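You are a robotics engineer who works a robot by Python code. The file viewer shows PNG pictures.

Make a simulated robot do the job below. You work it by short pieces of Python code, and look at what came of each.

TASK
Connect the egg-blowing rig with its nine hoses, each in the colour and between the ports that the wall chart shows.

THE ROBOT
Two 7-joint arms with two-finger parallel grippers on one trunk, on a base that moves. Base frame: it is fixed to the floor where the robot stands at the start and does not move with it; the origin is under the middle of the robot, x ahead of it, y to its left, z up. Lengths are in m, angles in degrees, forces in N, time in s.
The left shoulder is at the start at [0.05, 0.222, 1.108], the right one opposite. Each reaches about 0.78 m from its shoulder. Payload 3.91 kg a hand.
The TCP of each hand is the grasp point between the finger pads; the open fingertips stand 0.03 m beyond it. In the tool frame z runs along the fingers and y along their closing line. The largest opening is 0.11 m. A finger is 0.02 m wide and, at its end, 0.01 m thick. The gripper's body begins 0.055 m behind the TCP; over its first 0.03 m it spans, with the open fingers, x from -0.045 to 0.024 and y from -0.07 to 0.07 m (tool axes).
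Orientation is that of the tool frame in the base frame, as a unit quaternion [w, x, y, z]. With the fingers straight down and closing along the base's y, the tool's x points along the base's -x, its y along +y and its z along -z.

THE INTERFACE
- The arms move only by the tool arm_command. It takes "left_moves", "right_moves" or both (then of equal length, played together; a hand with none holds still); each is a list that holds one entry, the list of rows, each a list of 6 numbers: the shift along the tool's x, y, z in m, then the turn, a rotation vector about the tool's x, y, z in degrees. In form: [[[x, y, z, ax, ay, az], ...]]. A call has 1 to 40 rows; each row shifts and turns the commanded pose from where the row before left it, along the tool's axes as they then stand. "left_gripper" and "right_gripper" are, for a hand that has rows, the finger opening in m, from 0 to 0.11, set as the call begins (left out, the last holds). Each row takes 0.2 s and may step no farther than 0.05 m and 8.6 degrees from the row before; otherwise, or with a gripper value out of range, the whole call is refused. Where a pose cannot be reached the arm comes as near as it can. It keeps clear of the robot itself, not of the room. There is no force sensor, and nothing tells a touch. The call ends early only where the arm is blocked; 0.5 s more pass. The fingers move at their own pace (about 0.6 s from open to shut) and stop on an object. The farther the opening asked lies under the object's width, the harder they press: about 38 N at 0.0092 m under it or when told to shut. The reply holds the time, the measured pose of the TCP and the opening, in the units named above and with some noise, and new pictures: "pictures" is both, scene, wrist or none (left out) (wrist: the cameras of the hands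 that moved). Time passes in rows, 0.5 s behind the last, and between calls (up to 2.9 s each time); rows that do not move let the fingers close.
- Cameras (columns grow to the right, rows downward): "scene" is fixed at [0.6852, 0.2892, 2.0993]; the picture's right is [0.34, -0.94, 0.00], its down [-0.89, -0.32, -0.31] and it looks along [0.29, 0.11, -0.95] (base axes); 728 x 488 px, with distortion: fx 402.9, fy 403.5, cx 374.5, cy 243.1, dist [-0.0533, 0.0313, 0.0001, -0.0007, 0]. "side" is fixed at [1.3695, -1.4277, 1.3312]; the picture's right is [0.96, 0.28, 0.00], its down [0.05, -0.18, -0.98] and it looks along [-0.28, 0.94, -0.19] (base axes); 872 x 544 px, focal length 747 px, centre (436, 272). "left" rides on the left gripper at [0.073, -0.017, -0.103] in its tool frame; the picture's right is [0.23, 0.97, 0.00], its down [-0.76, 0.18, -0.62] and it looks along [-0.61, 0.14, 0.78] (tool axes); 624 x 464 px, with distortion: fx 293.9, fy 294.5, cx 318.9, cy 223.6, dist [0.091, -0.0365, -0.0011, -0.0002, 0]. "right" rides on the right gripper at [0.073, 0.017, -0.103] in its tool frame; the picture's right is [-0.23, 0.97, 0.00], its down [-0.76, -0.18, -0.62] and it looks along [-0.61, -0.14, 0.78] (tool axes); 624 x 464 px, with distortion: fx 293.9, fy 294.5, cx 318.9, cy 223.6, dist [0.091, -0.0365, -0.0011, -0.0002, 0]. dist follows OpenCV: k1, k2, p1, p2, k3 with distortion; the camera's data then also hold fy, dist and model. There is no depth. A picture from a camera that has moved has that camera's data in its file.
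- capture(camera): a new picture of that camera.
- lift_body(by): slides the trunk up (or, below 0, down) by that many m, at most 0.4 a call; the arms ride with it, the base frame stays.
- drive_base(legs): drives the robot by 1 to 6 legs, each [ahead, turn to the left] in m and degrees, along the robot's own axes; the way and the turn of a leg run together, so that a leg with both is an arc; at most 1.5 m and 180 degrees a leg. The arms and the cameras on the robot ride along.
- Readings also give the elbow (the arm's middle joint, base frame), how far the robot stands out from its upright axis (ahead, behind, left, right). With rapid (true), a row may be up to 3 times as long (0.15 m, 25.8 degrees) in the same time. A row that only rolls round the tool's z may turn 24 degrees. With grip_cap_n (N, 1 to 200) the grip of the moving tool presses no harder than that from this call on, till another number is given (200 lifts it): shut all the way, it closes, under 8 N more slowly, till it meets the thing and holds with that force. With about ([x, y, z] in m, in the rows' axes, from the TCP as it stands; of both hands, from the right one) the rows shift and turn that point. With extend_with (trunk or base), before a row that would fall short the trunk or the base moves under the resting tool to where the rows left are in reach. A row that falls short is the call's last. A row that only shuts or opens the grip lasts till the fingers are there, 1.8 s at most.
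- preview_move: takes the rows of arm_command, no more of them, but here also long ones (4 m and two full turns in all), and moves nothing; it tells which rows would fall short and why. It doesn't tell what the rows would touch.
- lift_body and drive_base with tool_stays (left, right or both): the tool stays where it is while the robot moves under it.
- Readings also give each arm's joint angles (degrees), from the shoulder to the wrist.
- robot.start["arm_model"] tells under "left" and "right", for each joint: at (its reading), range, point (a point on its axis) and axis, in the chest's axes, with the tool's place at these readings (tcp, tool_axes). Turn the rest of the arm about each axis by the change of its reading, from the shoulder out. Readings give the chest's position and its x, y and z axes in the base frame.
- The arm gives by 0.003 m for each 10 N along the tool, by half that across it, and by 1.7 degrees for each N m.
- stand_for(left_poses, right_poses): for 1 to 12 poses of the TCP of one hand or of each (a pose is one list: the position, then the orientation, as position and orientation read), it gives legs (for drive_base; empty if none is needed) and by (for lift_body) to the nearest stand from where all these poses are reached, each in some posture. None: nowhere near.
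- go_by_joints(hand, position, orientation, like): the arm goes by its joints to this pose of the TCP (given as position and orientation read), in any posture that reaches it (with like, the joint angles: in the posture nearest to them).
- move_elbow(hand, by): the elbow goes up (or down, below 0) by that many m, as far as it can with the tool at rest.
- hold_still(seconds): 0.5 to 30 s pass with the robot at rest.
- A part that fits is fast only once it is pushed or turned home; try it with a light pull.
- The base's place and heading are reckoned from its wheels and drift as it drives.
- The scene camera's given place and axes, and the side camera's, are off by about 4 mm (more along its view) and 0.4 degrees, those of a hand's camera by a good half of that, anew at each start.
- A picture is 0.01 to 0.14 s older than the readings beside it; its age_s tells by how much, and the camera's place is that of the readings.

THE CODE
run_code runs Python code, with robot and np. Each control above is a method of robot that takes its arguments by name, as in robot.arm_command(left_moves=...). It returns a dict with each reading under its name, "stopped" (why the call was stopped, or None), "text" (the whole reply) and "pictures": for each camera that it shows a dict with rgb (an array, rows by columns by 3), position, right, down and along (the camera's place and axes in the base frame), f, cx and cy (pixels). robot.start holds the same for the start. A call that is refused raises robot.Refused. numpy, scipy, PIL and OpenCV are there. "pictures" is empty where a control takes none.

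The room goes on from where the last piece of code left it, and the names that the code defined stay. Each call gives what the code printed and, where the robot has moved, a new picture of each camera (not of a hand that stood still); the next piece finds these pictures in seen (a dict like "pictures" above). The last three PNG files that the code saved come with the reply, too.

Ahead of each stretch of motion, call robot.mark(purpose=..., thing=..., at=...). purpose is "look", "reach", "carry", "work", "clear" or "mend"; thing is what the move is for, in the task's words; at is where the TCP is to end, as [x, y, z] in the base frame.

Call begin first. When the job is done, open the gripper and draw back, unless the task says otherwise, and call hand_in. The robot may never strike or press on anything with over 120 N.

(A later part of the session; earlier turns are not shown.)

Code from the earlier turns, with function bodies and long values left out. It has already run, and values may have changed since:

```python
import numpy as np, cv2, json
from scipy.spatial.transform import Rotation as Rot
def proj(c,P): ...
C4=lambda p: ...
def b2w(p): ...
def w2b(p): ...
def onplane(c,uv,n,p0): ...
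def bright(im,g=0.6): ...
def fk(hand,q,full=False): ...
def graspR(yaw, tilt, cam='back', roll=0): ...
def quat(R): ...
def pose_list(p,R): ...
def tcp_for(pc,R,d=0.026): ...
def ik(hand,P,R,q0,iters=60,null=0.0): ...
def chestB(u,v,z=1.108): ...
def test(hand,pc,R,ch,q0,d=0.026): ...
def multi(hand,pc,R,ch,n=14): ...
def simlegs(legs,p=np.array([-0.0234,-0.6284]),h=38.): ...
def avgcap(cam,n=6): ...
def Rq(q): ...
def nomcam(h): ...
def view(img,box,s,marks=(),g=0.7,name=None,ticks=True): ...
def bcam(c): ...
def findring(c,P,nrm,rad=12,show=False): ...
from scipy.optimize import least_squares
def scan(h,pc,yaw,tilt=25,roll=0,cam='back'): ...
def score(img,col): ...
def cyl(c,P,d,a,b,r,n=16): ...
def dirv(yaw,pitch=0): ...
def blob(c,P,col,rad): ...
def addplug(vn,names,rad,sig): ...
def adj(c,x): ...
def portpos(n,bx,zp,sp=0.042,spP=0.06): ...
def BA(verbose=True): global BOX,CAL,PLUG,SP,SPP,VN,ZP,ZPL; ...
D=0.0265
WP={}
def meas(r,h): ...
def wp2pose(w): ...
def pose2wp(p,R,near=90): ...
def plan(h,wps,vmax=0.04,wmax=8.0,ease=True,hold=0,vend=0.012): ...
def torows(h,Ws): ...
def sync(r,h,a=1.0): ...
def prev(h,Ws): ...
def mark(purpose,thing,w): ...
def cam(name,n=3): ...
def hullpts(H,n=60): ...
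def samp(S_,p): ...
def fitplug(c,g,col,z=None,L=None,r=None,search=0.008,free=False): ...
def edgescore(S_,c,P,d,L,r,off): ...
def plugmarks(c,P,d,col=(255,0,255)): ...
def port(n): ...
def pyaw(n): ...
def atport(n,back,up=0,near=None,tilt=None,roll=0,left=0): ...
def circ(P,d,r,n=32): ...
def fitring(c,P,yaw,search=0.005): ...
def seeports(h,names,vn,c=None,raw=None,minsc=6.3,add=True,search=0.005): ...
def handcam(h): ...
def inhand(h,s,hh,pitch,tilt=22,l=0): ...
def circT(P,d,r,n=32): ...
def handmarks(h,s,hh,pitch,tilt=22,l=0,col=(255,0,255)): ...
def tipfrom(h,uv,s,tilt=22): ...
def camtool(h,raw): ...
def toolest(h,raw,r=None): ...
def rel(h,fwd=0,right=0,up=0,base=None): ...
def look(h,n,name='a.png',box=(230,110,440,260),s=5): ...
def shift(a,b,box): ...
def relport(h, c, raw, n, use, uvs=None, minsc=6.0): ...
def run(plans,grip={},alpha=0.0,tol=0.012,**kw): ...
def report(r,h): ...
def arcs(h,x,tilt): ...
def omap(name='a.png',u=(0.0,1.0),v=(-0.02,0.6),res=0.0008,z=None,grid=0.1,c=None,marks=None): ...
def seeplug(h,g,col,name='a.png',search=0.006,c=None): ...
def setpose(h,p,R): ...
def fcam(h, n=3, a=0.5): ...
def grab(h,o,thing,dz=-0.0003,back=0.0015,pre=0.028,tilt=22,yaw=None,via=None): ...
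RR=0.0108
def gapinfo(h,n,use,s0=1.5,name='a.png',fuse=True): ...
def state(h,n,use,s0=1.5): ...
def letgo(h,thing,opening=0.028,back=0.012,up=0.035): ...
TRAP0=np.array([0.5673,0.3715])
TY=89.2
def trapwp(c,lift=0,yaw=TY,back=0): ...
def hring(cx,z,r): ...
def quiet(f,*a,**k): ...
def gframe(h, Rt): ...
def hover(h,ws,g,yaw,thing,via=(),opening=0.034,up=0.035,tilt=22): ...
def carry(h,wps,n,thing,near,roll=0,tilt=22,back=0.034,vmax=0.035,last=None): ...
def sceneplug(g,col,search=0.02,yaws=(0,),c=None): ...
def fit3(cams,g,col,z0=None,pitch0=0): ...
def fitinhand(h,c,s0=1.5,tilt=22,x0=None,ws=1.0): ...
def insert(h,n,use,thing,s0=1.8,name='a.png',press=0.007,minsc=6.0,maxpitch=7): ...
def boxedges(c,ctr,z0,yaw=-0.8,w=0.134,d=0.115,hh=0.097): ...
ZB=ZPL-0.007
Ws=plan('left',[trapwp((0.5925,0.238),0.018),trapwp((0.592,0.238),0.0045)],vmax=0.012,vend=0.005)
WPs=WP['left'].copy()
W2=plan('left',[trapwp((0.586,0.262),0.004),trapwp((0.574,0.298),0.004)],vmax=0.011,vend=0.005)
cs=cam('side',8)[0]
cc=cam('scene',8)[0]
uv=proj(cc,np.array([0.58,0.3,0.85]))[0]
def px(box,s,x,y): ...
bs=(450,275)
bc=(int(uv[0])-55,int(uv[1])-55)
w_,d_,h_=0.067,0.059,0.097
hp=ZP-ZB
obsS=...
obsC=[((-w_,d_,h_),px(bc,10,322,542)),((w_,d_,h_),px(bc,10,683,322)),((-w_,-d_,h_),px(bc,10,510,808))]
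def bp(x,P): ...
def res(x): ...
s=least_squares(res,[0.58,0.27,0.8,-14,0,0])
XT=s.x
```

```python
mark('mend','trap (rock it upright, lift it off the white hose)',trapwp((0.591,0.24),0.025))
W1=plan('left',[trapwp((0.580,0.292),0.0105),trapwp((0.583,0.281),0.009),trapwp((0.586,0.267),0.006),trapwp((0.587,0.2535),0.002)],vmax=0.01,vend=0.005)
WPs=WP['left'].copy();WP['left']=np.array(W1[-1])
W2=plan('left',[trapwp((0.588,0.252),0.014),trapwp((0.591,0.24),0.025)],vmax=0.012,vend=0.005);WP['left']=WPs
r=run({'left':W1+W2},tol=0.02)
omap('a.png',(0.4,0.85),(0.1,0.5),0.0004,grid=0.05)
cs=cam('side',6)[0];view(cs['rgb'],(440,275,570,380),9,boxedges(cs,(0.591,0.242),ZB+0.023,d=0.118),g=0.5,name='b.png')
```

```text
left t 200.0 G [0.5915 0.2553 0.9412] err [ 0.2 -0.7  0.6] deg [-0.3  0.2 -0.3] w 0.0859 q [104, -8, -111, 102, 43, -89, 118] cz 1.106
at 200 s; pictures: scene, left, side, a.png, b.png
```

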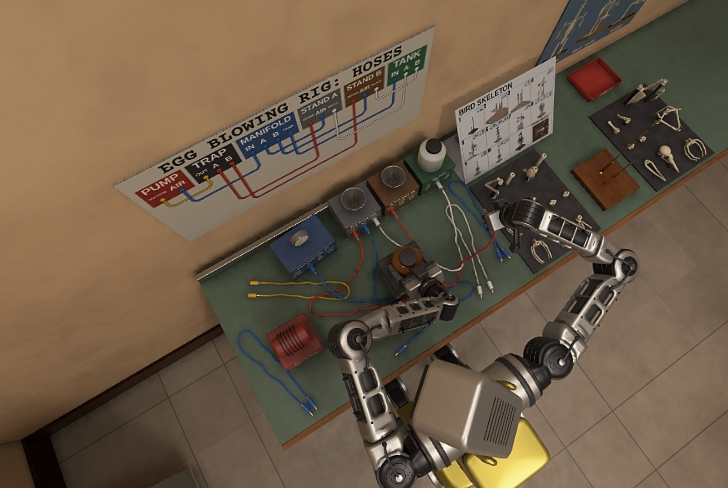

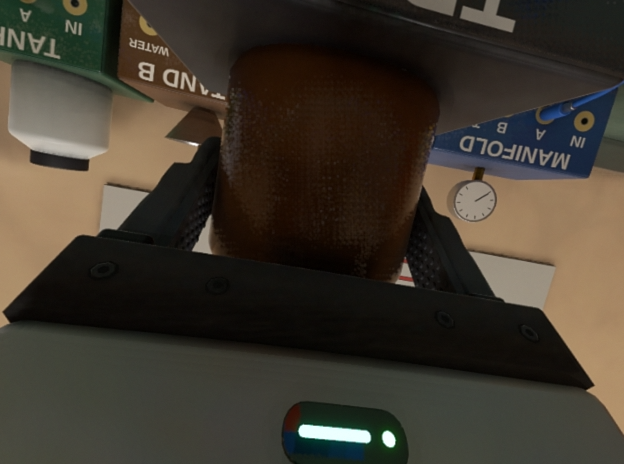

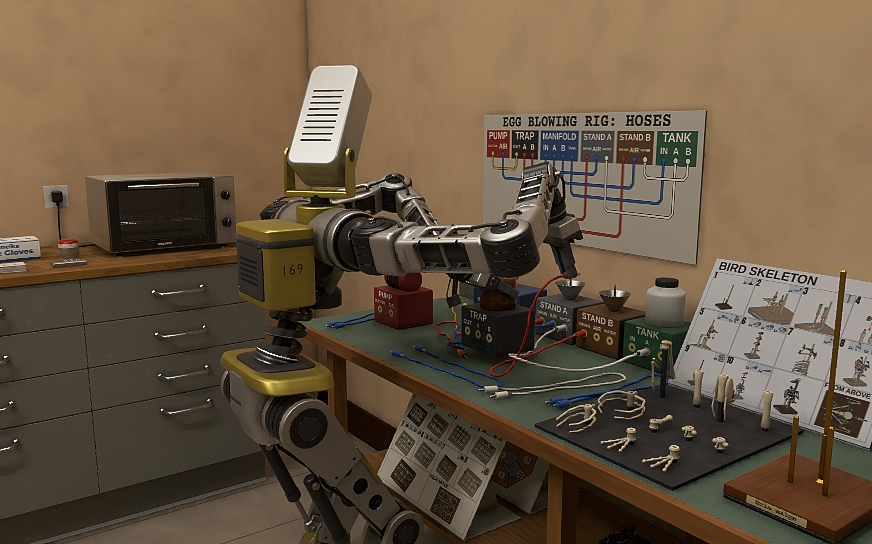

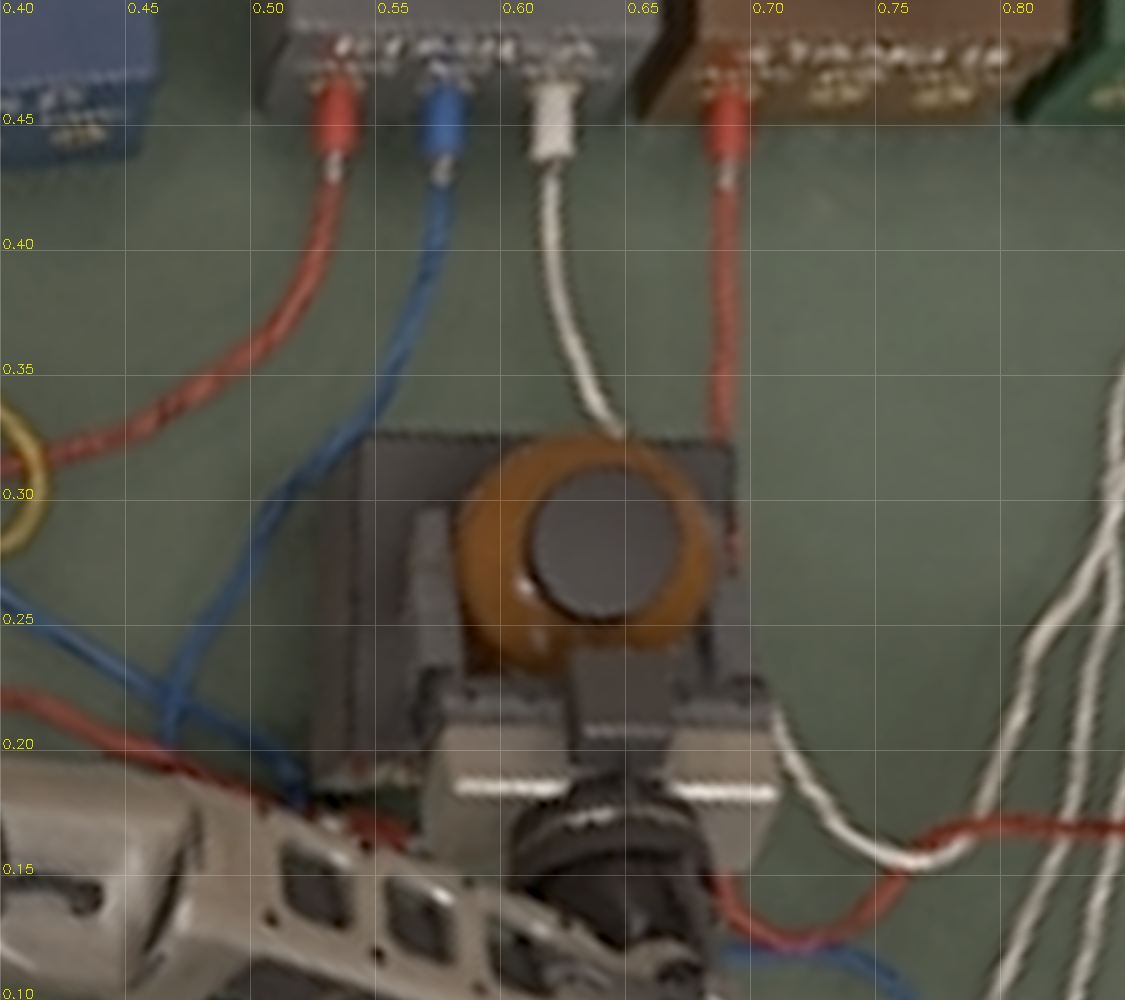

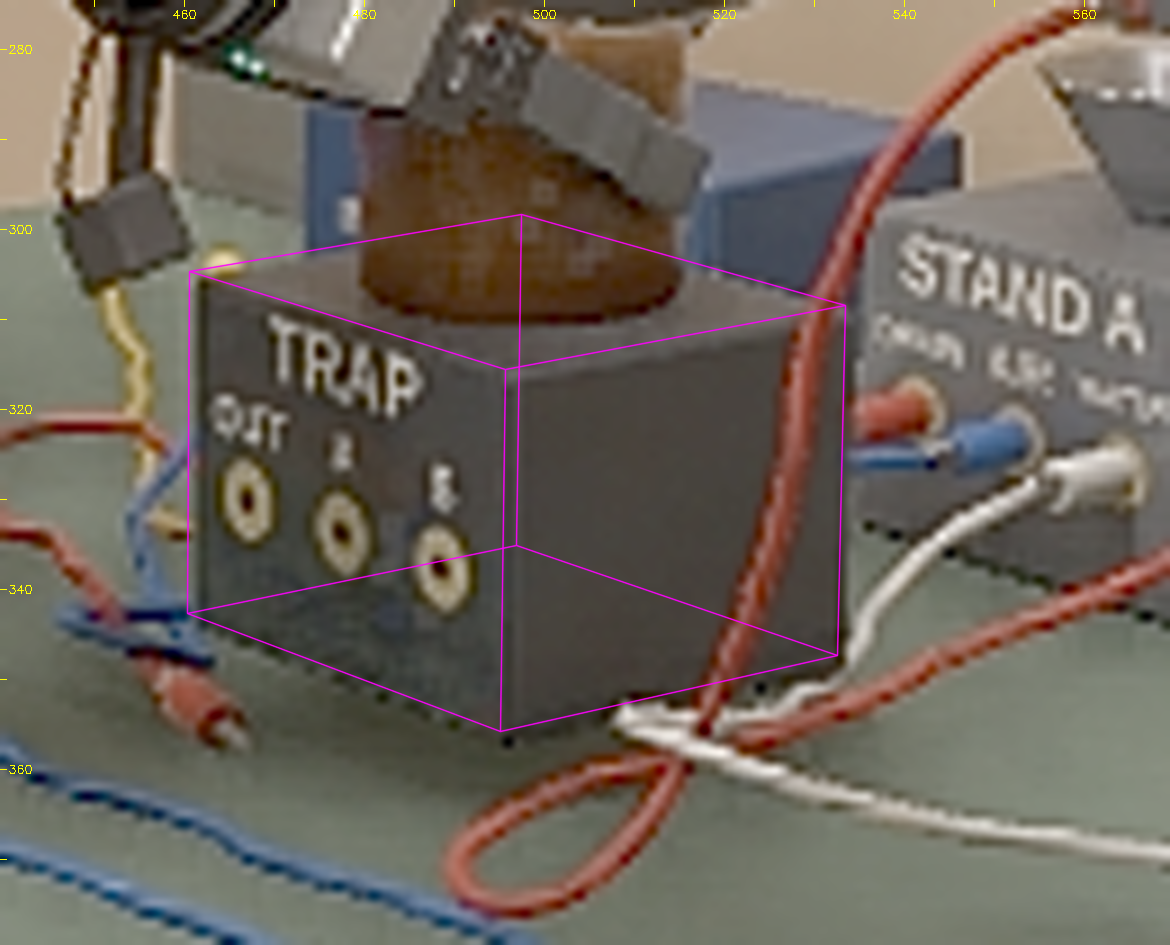

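```python
cc=cam('scene',8)[0];cs=cam('side',8)[0]
bs=(440,275);S=9
white=np.array([px(bs,S,*p) for p in [(1040,487),(960,520),(900,570),(865,615),(852,665),(800,697),(770,715),(700,718),(625,715)]])
def raypt(p,z):
    C=cc['position'];Q=np.array([*p,ZPL]);return C+(Q-C)*(z-C[2])/(Q[2]-C[2])
wl=np.vstack([np.linspace(white[i],white[i+1],30) for i in range(len(white)-1)])
for p in [(0.621,0.40),(0.632,0.36),(0.648,0.328),(0.665,0.295),(0.685,0.26),(0.711,0.21),(0.73,0.178)]:
    zs=np.arange(0.783,0.85,0.001);dd=[np.linalg.norm(wl-proj(cs,raypt(p,z))[0],axis=1).min() for z in zs];i=np.argmin(dd);print(p,raypt(p,zs[i]).round(4),round(dd[i],2))
obsS=[((-0.042,-d_,hp),px(bs,S,247,501)),((0,-d_,hp),px(bs,S,341,533)),((0.042,-d_,hp),px(bs,S,441,568)),((w_,-d_,0),px(bs,S,510,746)),((w_,d_,0),px(bs,S,848,665)),((w_,-d_,h_),px(bs,S,512,378)),((-w_,-d_,h_),px(bs,S,197,275))]
obsC=[((-w_,d_,h_),proj(cc,np.array([0.4+360*0.0004,0.5-433*0.0004,ZPL]))[0]),((w_,d_,h_),proj(cc,np.array([0.4+735*0.0004,0.5-443*0.0004,ZPL]))[0]),((-w_,-d_,0),proj(cc,np.array([0.4+310*0.0004,0.5-790*0.0004,ZPL]))[0])]
s=least_squares(res,[0.59,0.24,0.8,0,0,0]);print(s.x.round(4),s.fun.round(1));XT=s.x
print(bp(XT,np.array([[-w_,d_,0],[w_,d_,0],[w_,-d_,0],[-w_,-d_,0]])).round(4),ZB)
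```

```text
(0.621, 0.4) [0.6147 0.3915 0.818 ] 0.07
(0.632, 0.36) [0.6268 0.354  0.812 ] 0.1
(0.648, 0.328) [0.6439 0.3239 0.806 ] 0.07
(0.665, 0.295) [0.6625 0.2928 0.799 ] 0.21
(0.685, 0.26) [0.6812 0.2574 0.803 ] 0.19
(0.711, 0.21) [0.7033 0.206  0.816 ] 0.19
(0.73, 0.178) [0.7189 0.1735 0.826 ] 0.05
[ 0.5933  0.2415  0.8035  0.2168  0.4776 -0.9387] [ 0.1 -0.1  0.4  0.3  0.4  0.4 -0.7 -0.5 -0.8 -0.2 -0.3  0.2 -0.4  0.2  0.4 -0.5 -0.8 -0.2  0.7 -1. ]
[[0.5273 0.3015 0.8043]
 [0.6613 0.2994 0.8032]
 [0.6594 0.1814 0.8027]
 [0.5254 0.1836 0.8038]] 0.7817887804240525
at 200 s; pictures: none, as the robot has not moved
```

```python
def trapwp2(u,v,z,th,back=0):
    t=np.radians(th);tcp=np.array([u-0.0023,v-0.0015+0.1465*np.sin(t),z+0.1465*np.cos(t)]);R=graspR(TY,60-th)
    return [*(tcp+R[:,2]*(0.0185-back)),TY,60-th,0]
print(np.round(trapwp2(0.5933,0.2415,0.8035,0),4),WP['left'])
mark('mend','trap (set it down clear of the hoses)',trapwp2(0.593,0.246,0.7815,0))
Ws=plan('left',[trapwp2(0.593,0.223,0.802,2),trapwp2(0.593,0.221,0.7945,5),trapwp2(0.593,0.243,0.7935,5),trapwp2(0.593,0.246,0.788,2),trapwp2(0.593,0.246,0.7815,0)],vmax=0.008,wmax=2,vend=0.004)
print(len(Ws))
r=run({'left':Ws},tol=0.02)
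omap('a.png',(0.4,0.85),(0.1,0.5),0.0004,grid=0.05)
cs=cam('side',6)[0];view(cs['rgb'],(440,275,570,380),9,boxedges(cs,(0.593,0.246),ZB,d=0.118),g=0.5,name='b.png')
```

```text
[ 0.5912  0.256   0.9408 89.2    60.      0.    ] [ 0.5912  0.256   0.9408 89.2    60.      0.    ]
10
left t 202.5 G [0.5913 0.2611 0.9221] err [0.3 0.6 3.4] deg [-0.  -0.1 -0.1] w 0.0859 q [102, -8, -113, 100, 41, -88, 120] cz 1.1031
at 203 s; pictures: scene, left, side, a.png, b.png
```

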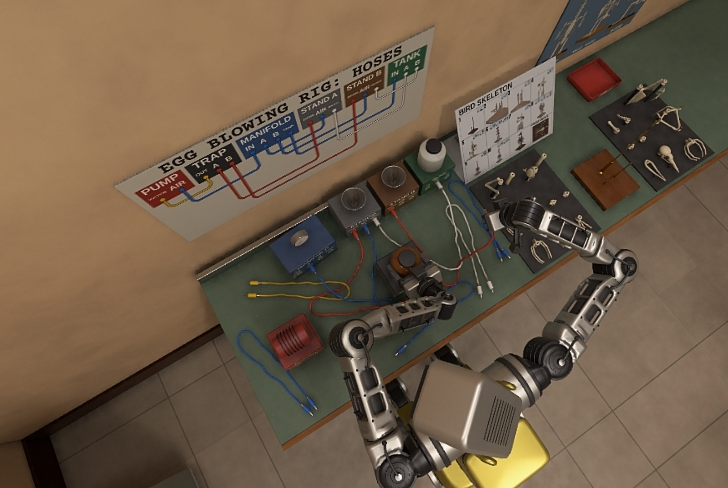

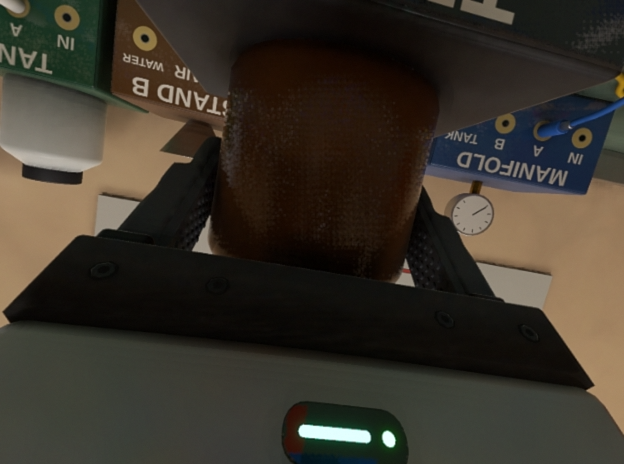

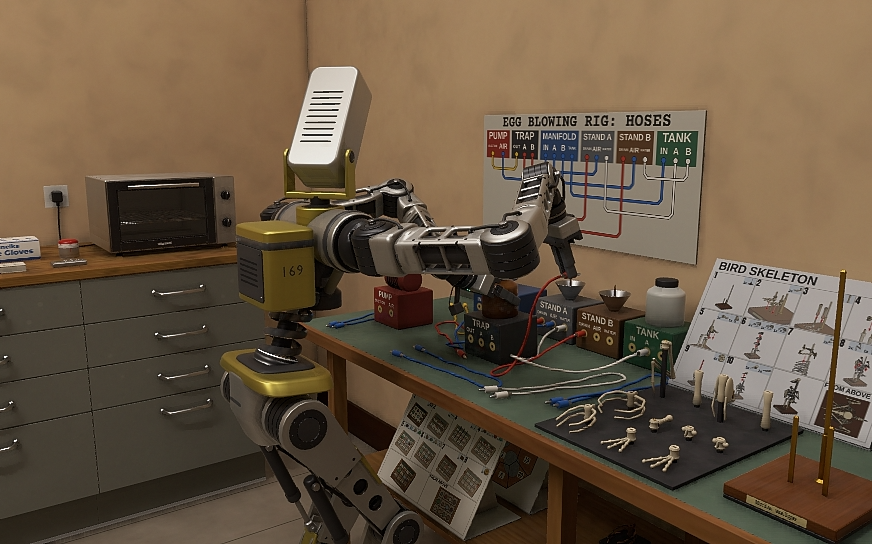

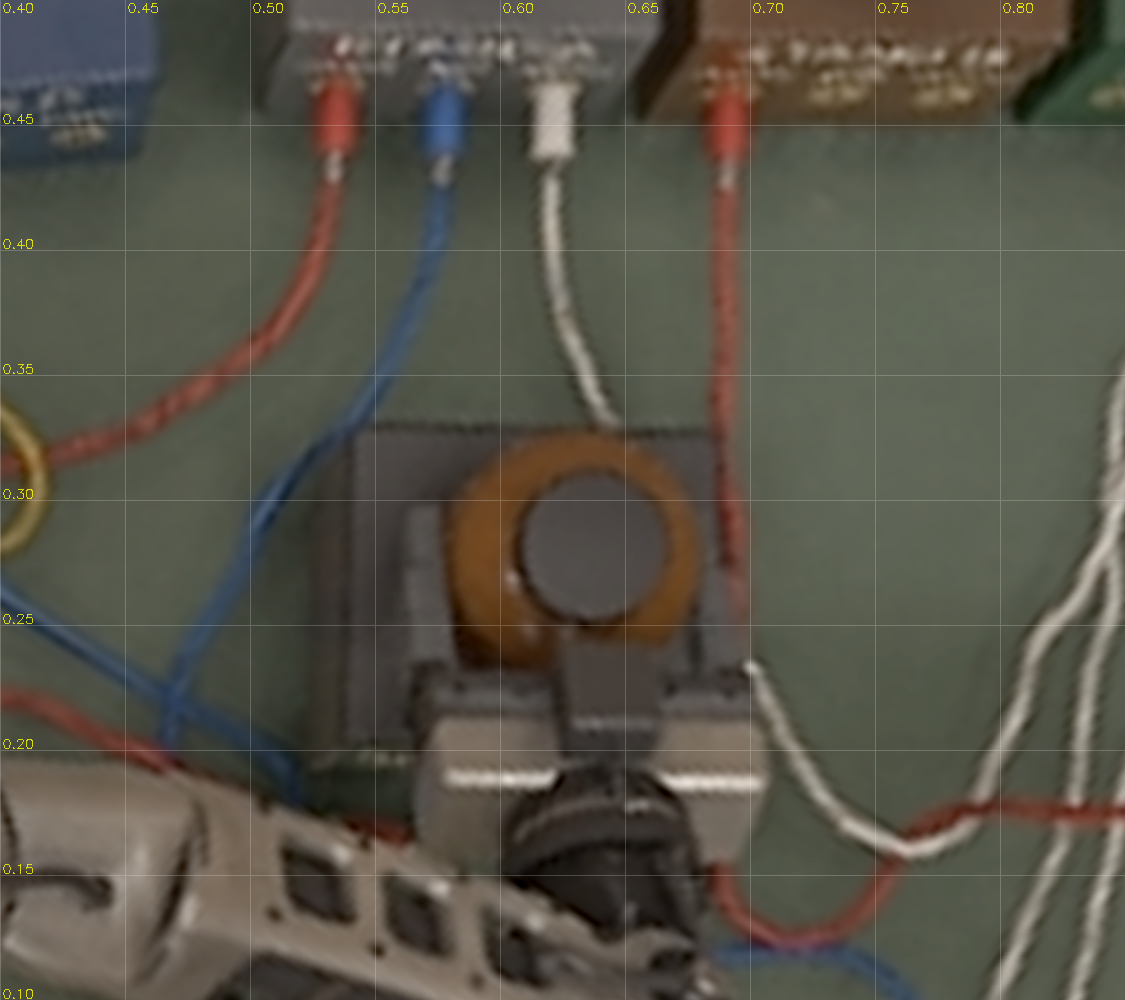

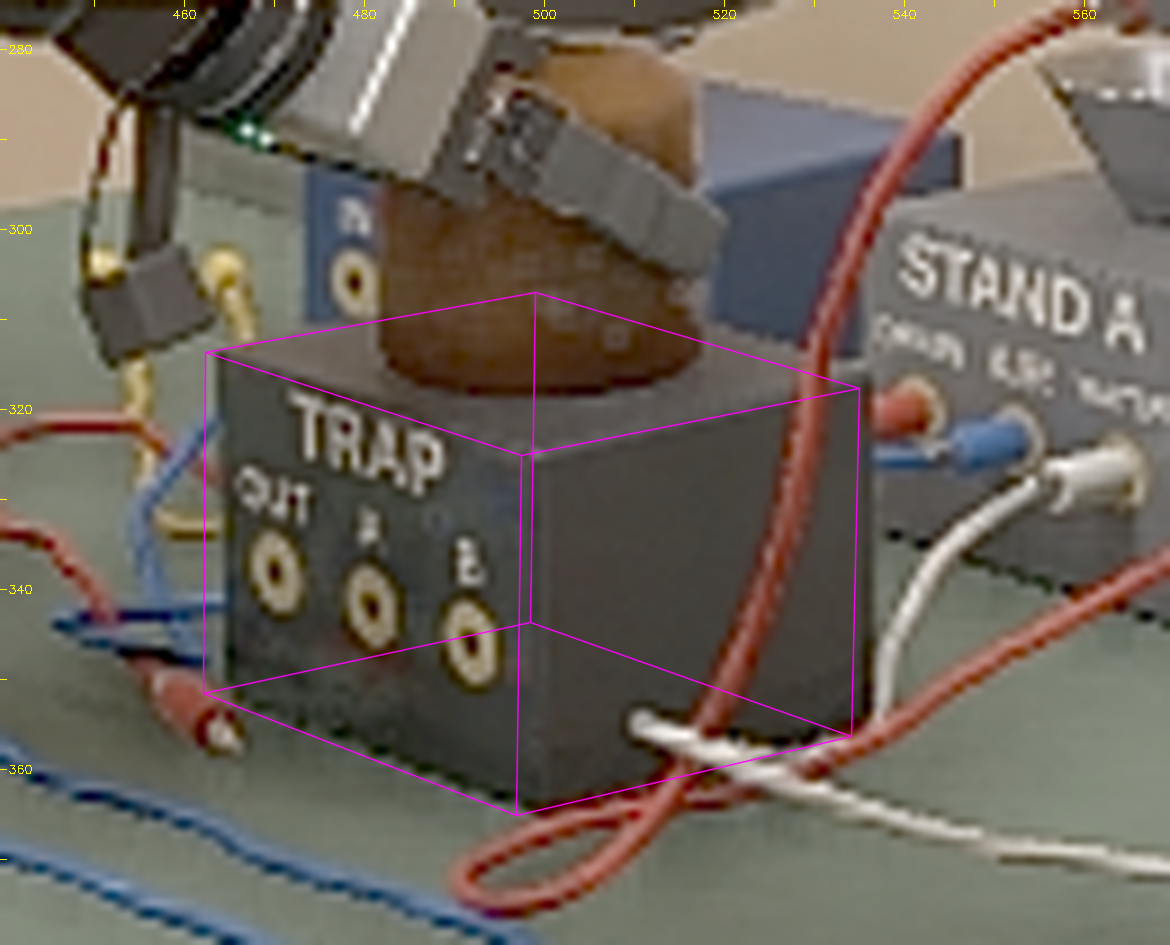

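```python
cc=cam('scene',8)[0];cs=cam('side',8)[0]
obsS=[((-0.042,-d_,hp),px(bs,S,276,572)),((0,-d_,hp),px(bs,S,372,607)),((0.042,-d_,hp),px(bs,S,471,643)),((w_,-d_,0),px(bs,S,538,815)),((w_,d_,0),px(bs,S,874,728)),((w_,-d_,h_),px(bs,S,532,455)),((-w_,-d_,h_),px(bs,S,216,355)),((w_,d_,h_),px(bs,S,872,370)),((-w_,-d_,0),px(bs,S,226,697))]
mp=lambda x,y:proj(cc,np.array([0.4+x*0.0004,0.5-y*0.0004,ZPL]))[0]
obsC=[((-w_,d_,h_),mp(352,427)),((w_,d_,h_),mp(720,434)),((-w_,-d_,0),mp(308,765))]
s=least_squares(res,[0.59,0.24,0.8,0,0,0]);print(s.x.round(4),s.fun.round(1));XT=s.x
print(bp(XT,np.array([[-w_,d_,0],[w_,d_,0],[w_,-d_,0],[-w_,-d_,0]])).round(4),ZB)
uv=proj(cc,np.array([0.55,0.19,0.79]))[0]
view(cc['rgb'],(int(uv[0])-30,int(uv[1])-30,int(uv[0])+30,int(uv[1])+25),14,g=0.5,name='a.png')
view(cs['rgb'],(490,325,560,380),16,g=0.5,name='b.png')
```

```text
[ 0.5948  0.252   0.783   1.7941 -0.5009 -1.1898] [ 0.1  0.4  0.   0.4  0.1  0.3 -0.3 -0.2 -0.3 -0.7 -0.3 -0.1  0.  -0.  -0.3  0.5 -0.2 -0.3  0.1 -0.8 -0.6 -0.4  0.7 -0.2]
[[0.5291 0.3124 0.7843]
 [0.663  0.3096 0.7854]
 [0.6606 0.1917 0.7817]
 [0.5266 0.1945 0.7805]] 0.7817887804240525
at 203 s; pictures: a.png, b.png
```

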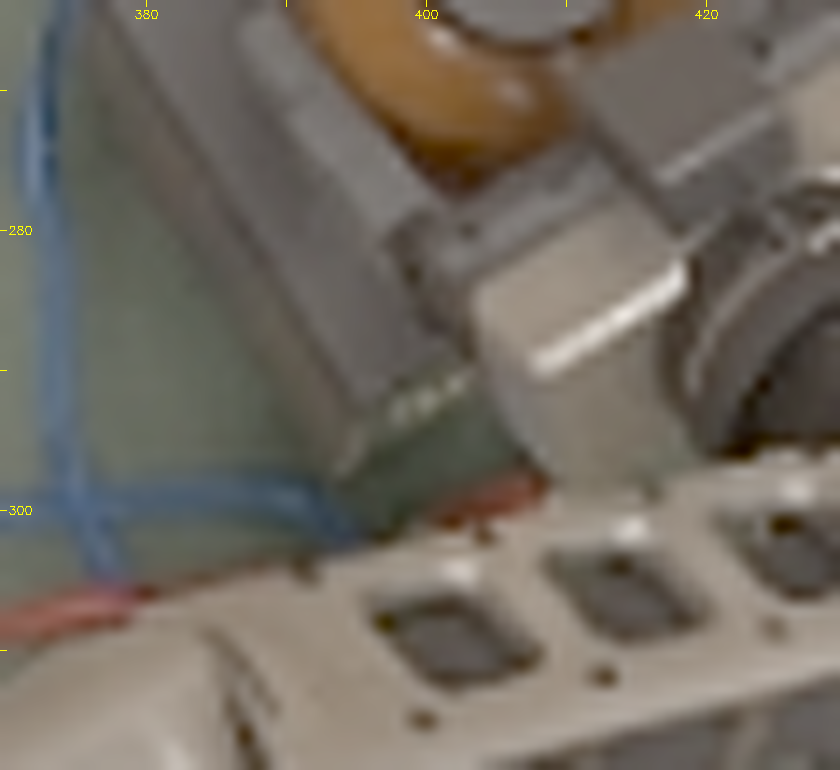

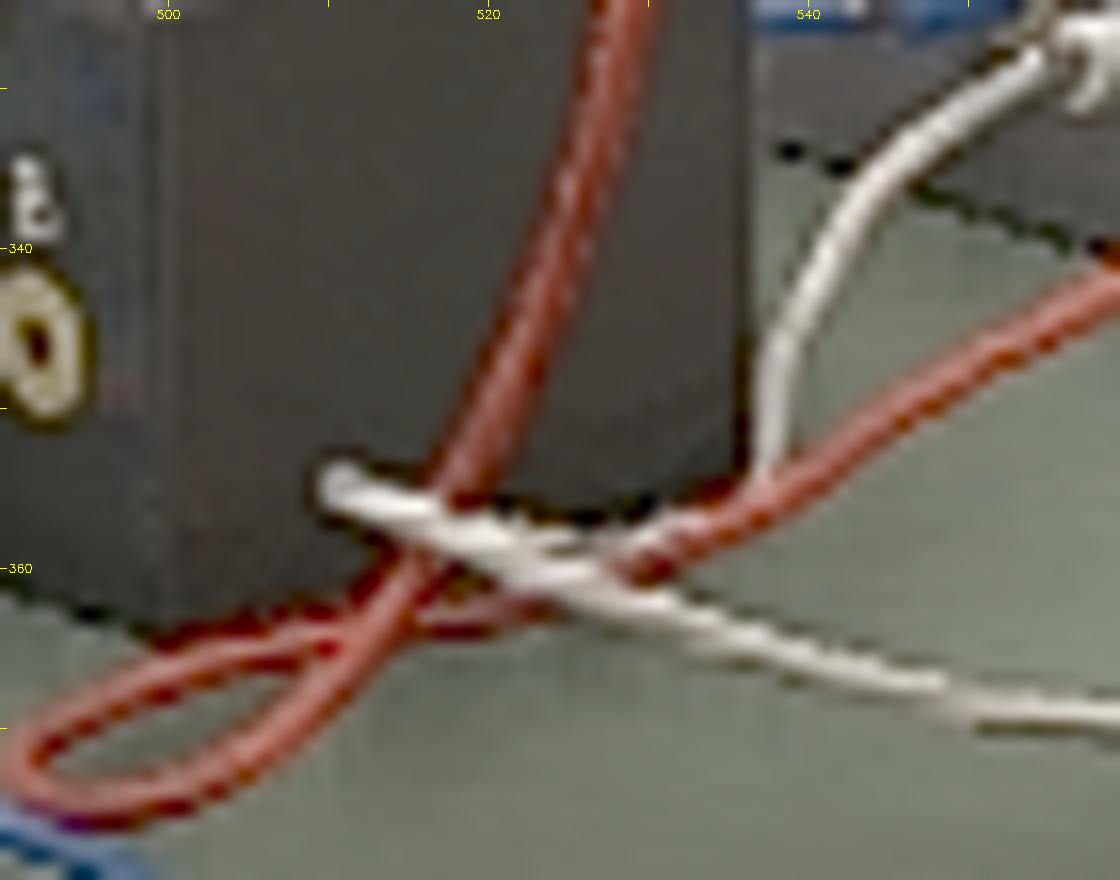

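```python
def tcpwp(u,v,z,yaw,tilt): return [*(np.array([u,v,z])+graspR(yaw,tilt)[:,2]*0.0185),yaw,tilt,0]
e=tcpwp(0.585,0.217,0.929,96,58.2)
mark('mend','trap (set it down clear of the hoses)',e)
W1=plan('left',[tcpwp(0.591,0.244,0.937,89.2,61),tcpwp(0.588,0.228,0.937,93,61),tcpwp(0.585,0.2105,0.937,96,61)],vmax=0.007,wmax=2,vend=0.004)
r=run({'left':W1},tol=0.02)
omap('a.png',(0.4,0.85),(0.1,0.5),0.0004,grid=0.05)
cs=cam('side',6)[0];view(cs['rgb'],(440,275,570,380),9,g=0.5,name='b.png')
```

```text
left t 204.7 G [0.5836 0.2272 0.9286] err [0.3 0.6 0.6] deg [-0.2  0.1 -0.1] w 0.0864 q [102, -12, -111, 102, 46, -99, 126] cz 1.103
at 205 s; pictures: scene, left, side, a.png, b.png
```

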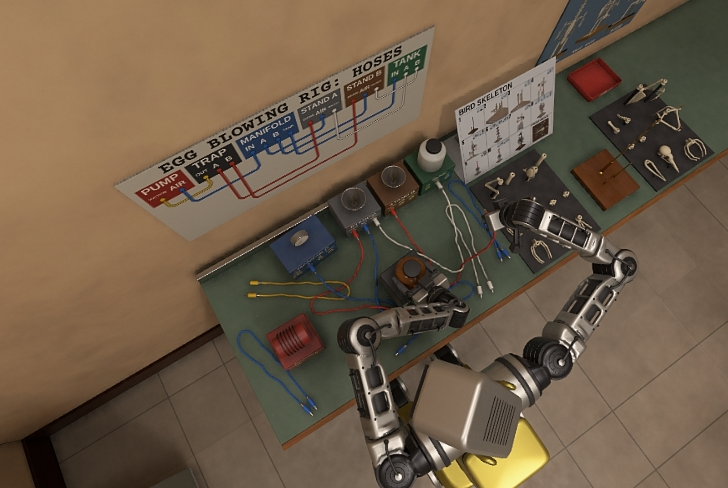

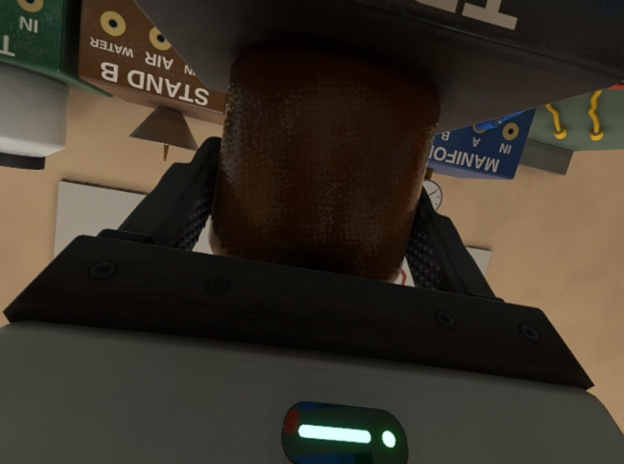

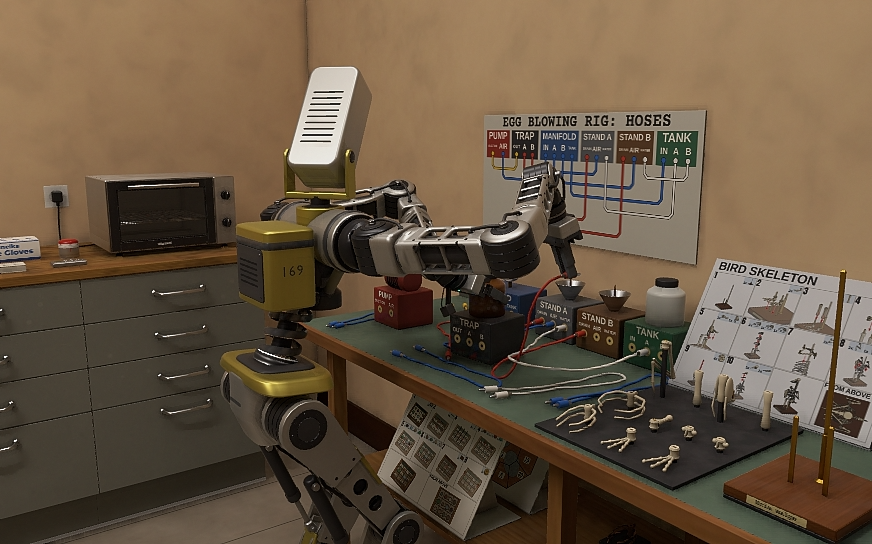

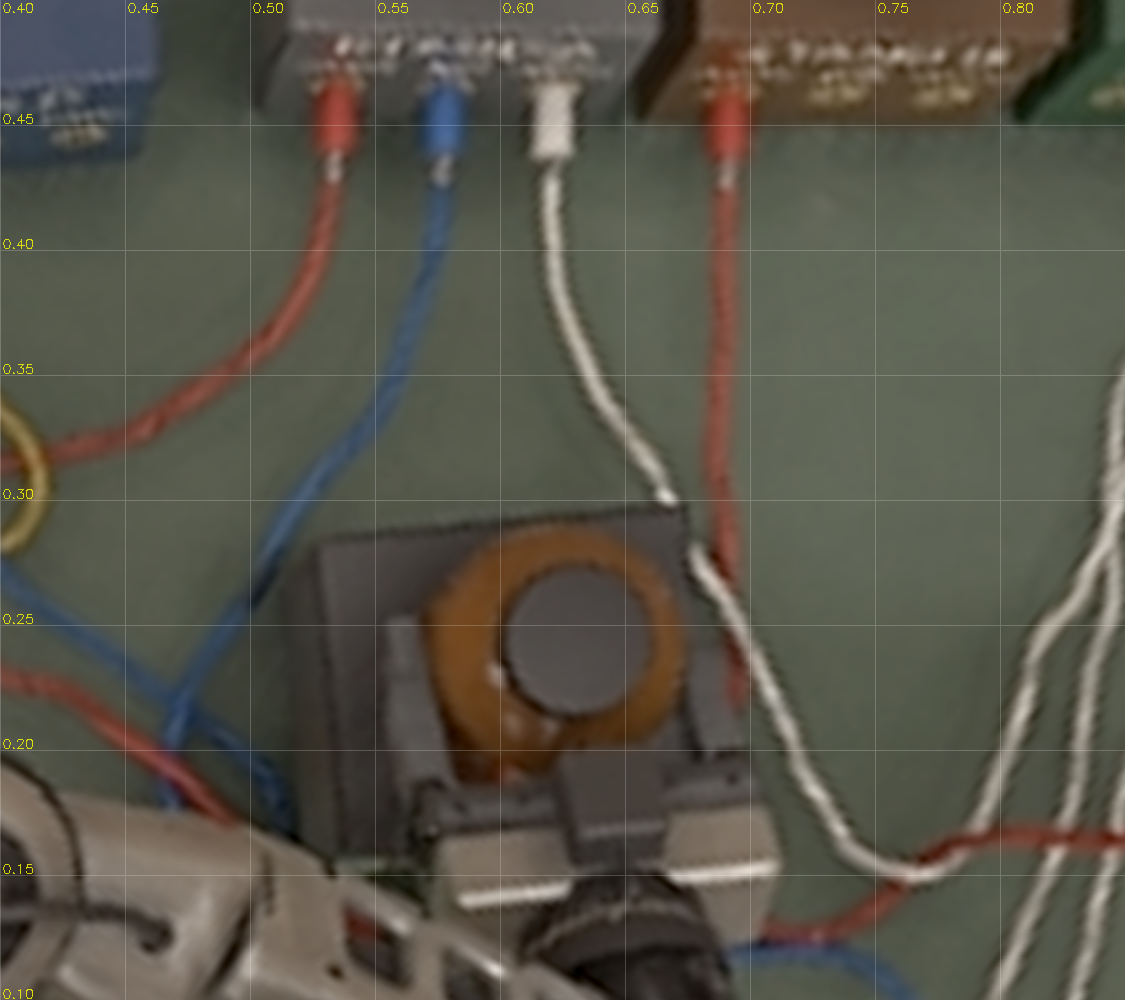

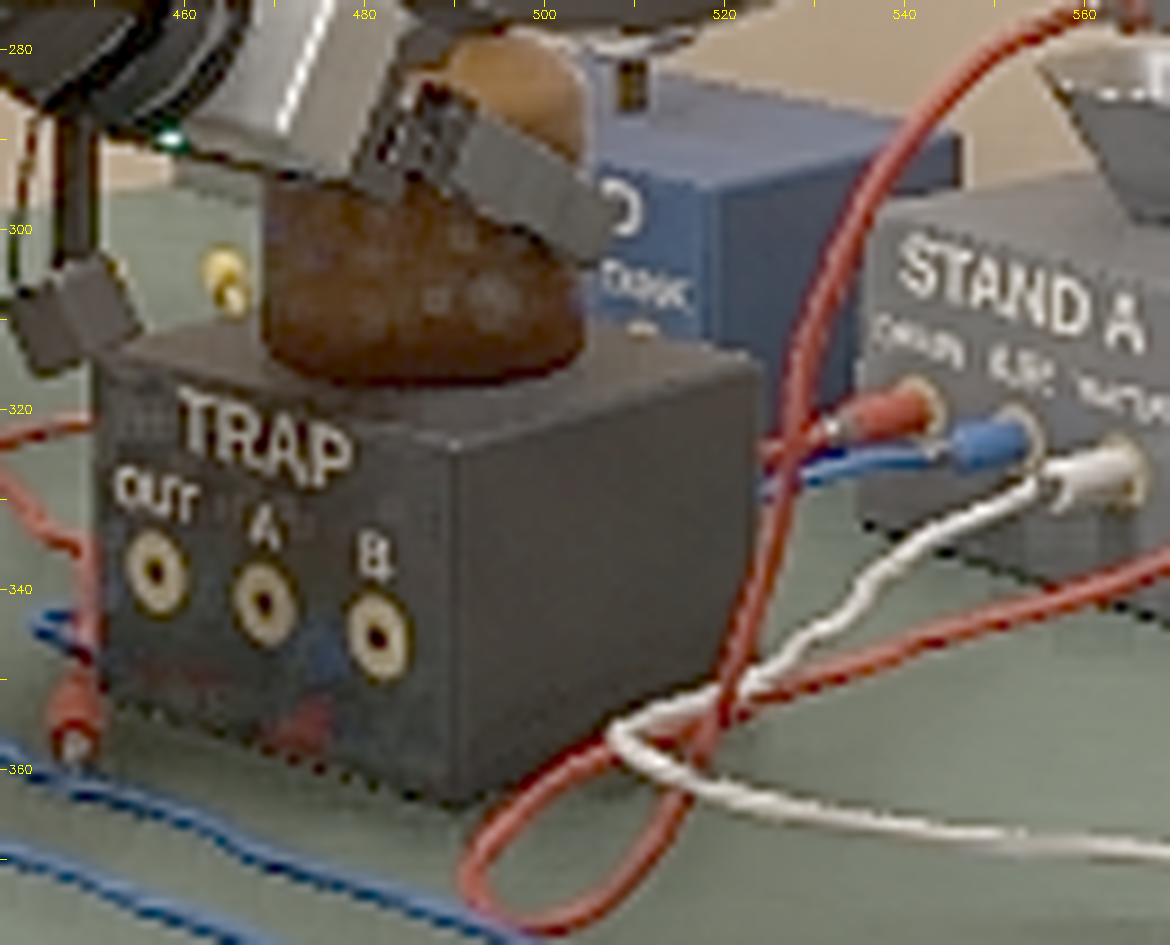

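```python
r=run({'left':plan('left',[e],vmax=0.006,wmax=2,vend=0.004)},tol=0.02)
print(D)
mark('clear','trap',tcpwp(0.595,0.135,0.935,96,42))
r=run({'left':[WP['left']]},{'left':0.11},tol=0.02)
def pushwp(cu,cv,yaw,gap=0,z=0.812,tilt=35):
    R=graspR(yaw,tilt);tip=np.array([cu,cv,z])-(0.059+0.01*np.cos(np.radians(tilt))+gap)*dirv(yaw)
    return [*(tip-R[:,2]*(0.03-D)),yaw,tilt,0]
Ws=plan('left',[tcpwp(0.588,0.185,0.94,96,54),tcpwp(0.595,0.135,0.935,96,42),tcpwp(0.598,0.117,0.89,96,35),pushwp(0.588,0.218,96,0.014)],vmax=0.035,vend=0.008)
ok=prev('left',Ws+[np.array(pushwp(0.579,0.26,97)),np.array(pushwp(0.568,0.335,89.5))])
if ok:
    mark('reach','trap (front face, to slide it back)',pushwp(0.588,0.218,96))
    r=run({'left':Ws})
    omap('a.png',(0.4,0.85),(0.1,0.5),0.0004,grid=0.05)
    cs=cam('side',6)[0];view(cs['rgb'],(420,275,570,380),8,g=0.5,name='b.png')
```

```text
left t 205.7 G [0.584  0.232  0.9205] err [ 0.6 -0.8  1.1] deg [ 0.3  0.3 -0.2] w 0.0862 q [101, -11, -111, 101, 46, -97, 124] cz 1.1047 
0.0265
left t 207.3 G [0.5847 0.2332 0.919 ] err [ 1.3  0.5 -0.3] deg [ 0.1 -0.1 -0.1] w 0.11 q [100, -11, -111, 100, 46, -96, 124] cz 1.1057 
preview 11 every row is in reach
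left t 209.6 G [0.5966 0.1358 0.8146] err [-0.1  0.5 -0.3] deg [ 0.1 -0.1 -0.1] w 0.11 q [88, -13, -110, 102, 55, -92, 127] cz 1.1002
at 210 s; pictures: scene, left, side, a.png, b.png
```

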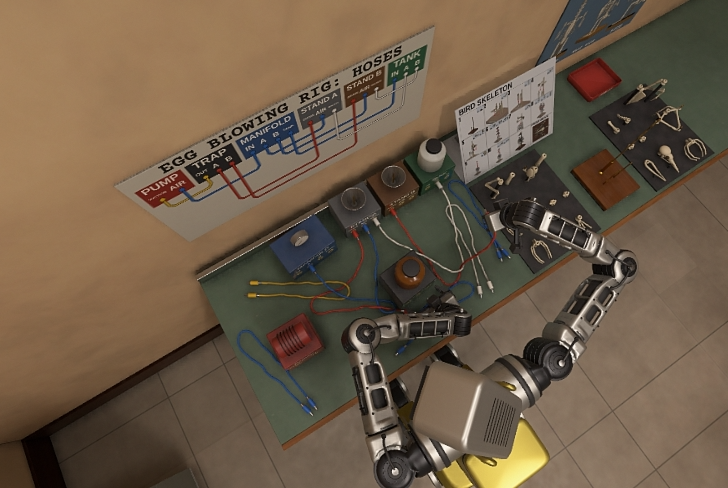

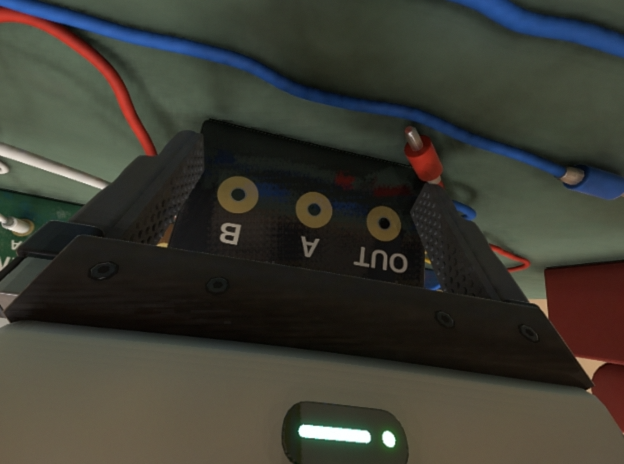

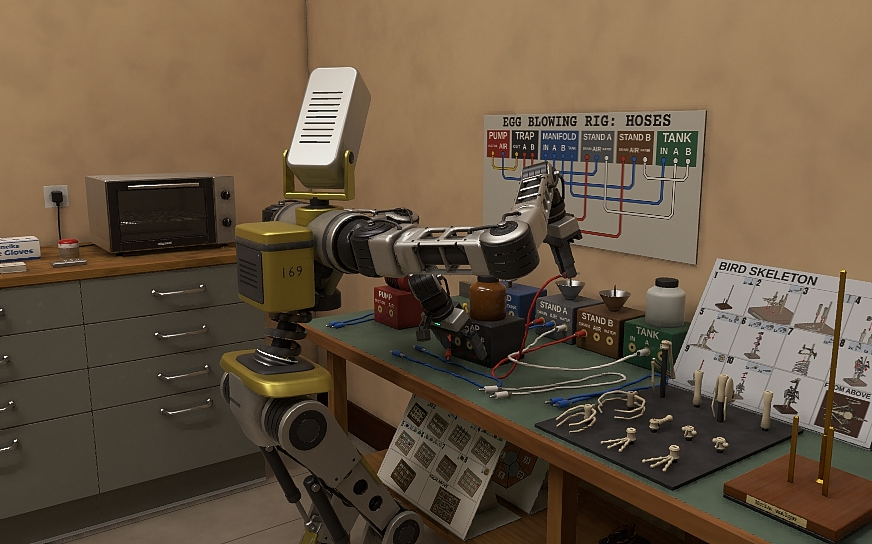

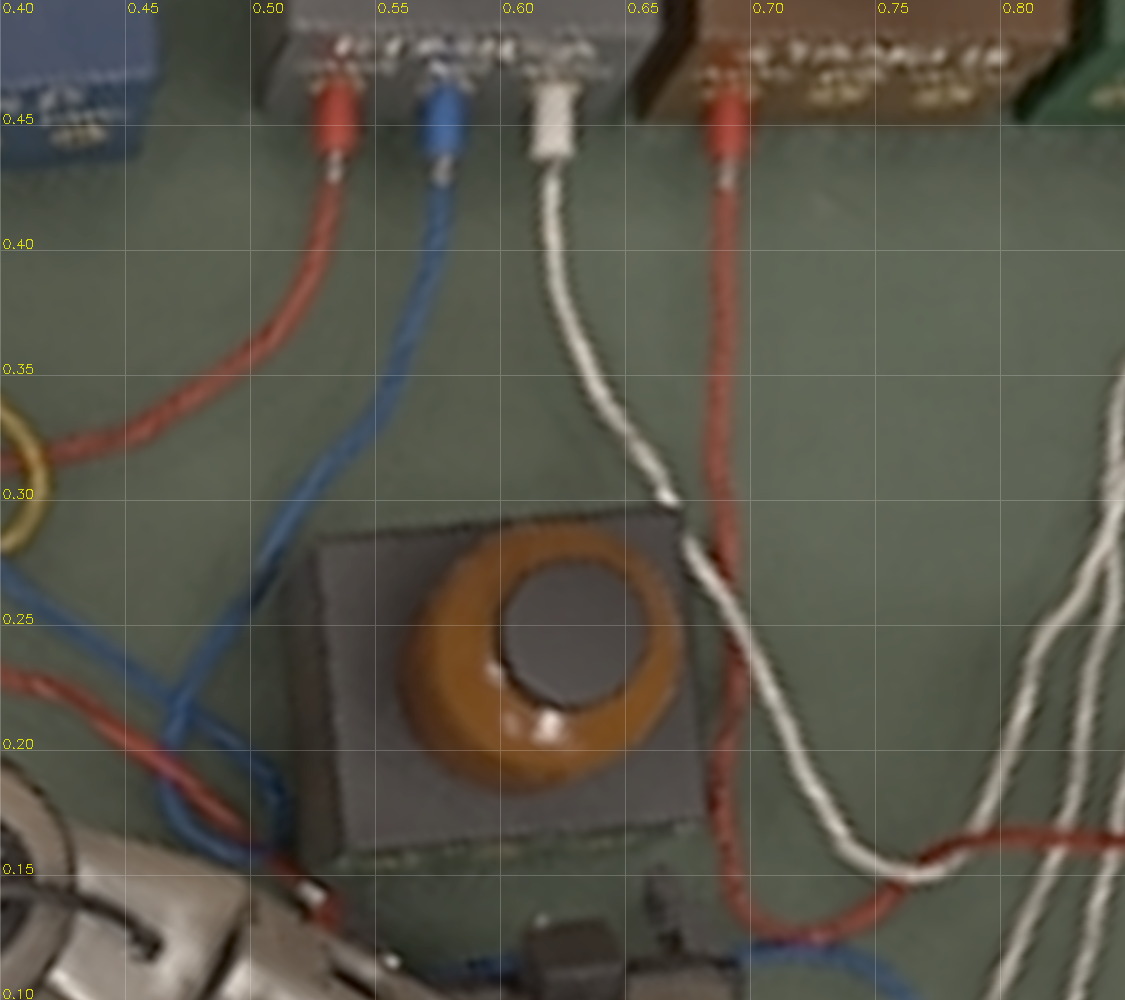

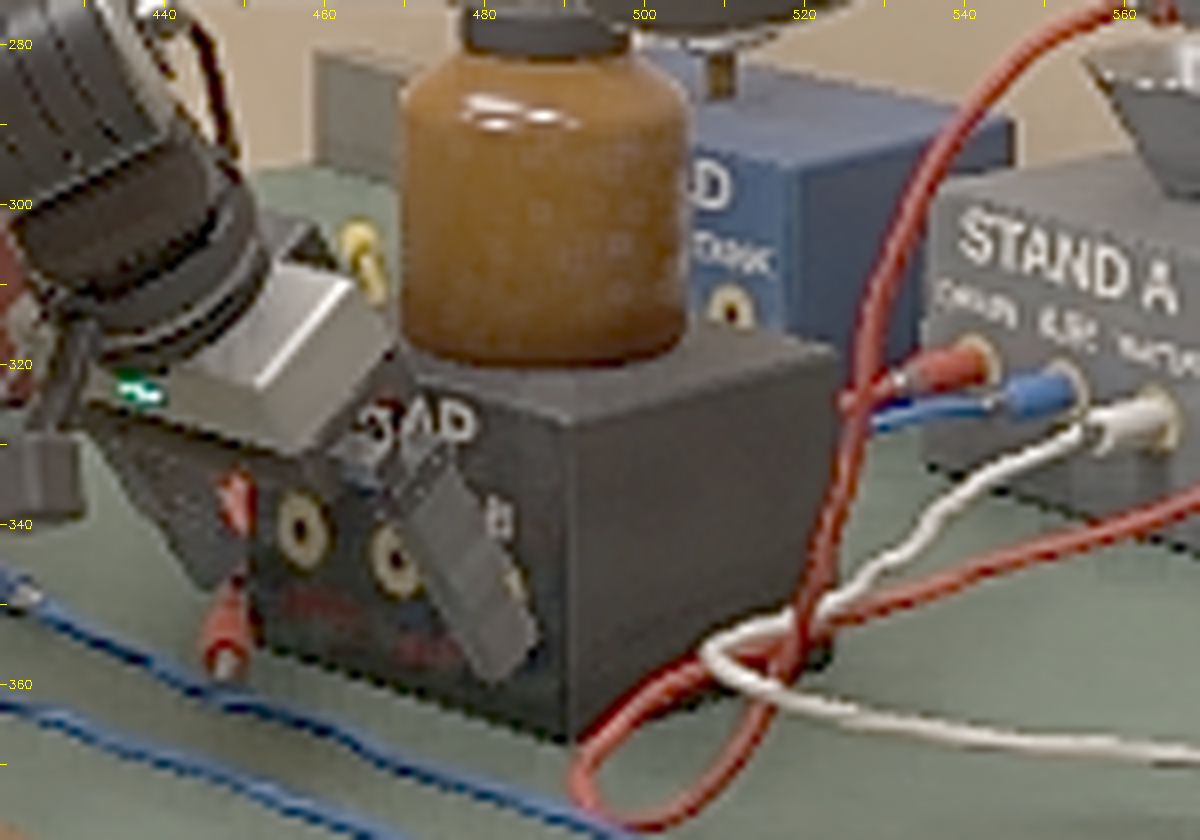

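```python
def fitT(c,guess,names=('T1','T2','T3'),search=0.008):
    BOX['T']=np.array(guess,float)
    for it in range(2):
        ob=[]
        for n in names:
            Q,s=fitring(c,port(n),pyaw(n),search if it==0 else 0.003)
            if s>5.5: ob.append((n,proj(c,Q)[0]))
        s=least_squares(lambda x:np.hstack([proj(c,portpos(n,x[:3],ZP+x[3],SP,SPP))[0]-uv for n,uv in ob]+[x[3]/0.002]),[*BOX['T'],0],x_scale=[1e-3,1e-3,1,1e-3]);BOX['T']=s.x[:3]
    ctr=s.x[:2]+0.0578*dirv(90+s.x[2])[:2]
    print([o[0] for o in ob],'T',s.x.round(4),'res',s.fun.round(2),'centre',ctr.round(4),'from start %.1f mm'%(np.linalg.norm(ctr-np.array(TRAP0))*1e3));return ctr
c,raw=fcam('left');ctr=fitT(c,[0.593,0.159,6])
view(c['rgb'],(170,100,470,300),4,[(proj(c,circ(port(n),dirv(pyaw(n)),RR)),(255,0,255),'c') for n in('T1','T2','T3')],name='a.png')
```

```text
Traceback (most recent call last):
  File "code37", line 5, in fcam
    raw=bcam(avgcap(h,n));p,R=toolest(h,raw)
                              ~~~~~~~^^^^^^^
  File "code24", line 6, in toolest
    p1,R1=camtool(h,raw);p2,R2=meas(r or LAST['r'],h)
          ~~~~~~~^^^^^^^
  File "code24", line 4, in camtool
    n=nomcam(h);R=Rof(raw)@Rof(n).T;return raw['position']-R@n['position'],R
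  File "code12", line 15, in nomcam
    c=dict(S['pictures'][h]);c.update(position=p,right=ri,down=dn,along=al);return c
           ~^^^^^^^^^^^^
TypeError: 'int' object is not subscriptable
at 210 s; pictures: none, as the robot has not moved
```

```python
S=robot.start
import types,dis
mine=set('boxedges cs cc ZB mk uv wps Ws ok r WPs W1 W2 px bs bc w_ d_ h_ hp obsS obsC bp res s XT C Q S white raypt wl zs dd i p trapwp2 mp tcpwp e pushwp fitT f c'.split())
def gl(co):
    o={i.argval for i in dis.get_instructions(co) if i.opname=='LOAD_GLOBAL'}
    for k in co.co_consts:
        if isinstance(k,types.CodeType): o|=gl(k)
    return o
ALLG=set()
for n_,f_ in list(globals().items()):
    if isinstance(f_,types.FunctionType) and f_.__globals__ is globals():
        g_=gl(f_.__code__);ALLG|=g_
        if g_&mine and n_ not in mine: print(n_,g_&mine)
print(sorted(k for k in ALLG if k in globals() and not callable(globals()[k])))
c,raw=fcam('left');ctr=fitT(c,[0.593,0.159,6])
view(c['rgb'],(170,100,470,300),4,[(proj(c,circ(port(n),dirv(pyaw(n)),RR)),(255,0,255),'c') for n in('T1','T2','T3')],name='a.png')
```

```text
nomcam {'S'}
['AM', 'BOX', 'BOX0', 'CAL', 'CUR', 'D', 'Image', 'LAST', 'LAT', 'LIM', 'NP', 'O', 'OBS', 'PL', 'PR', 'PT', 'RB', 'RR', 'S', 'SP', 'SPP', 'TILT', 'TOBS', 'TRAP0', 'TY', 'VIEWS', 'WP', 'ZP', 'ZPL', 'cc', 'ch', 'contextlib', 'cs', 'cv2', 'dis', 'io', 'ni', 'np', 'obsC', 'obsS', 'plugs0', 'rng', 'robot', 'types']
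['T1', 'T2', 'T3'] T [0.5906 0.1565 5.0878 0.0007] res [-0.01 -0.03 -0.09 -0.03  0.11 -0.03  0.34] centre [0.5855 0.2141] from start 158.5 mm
at 210 s; pictures: a.png
```

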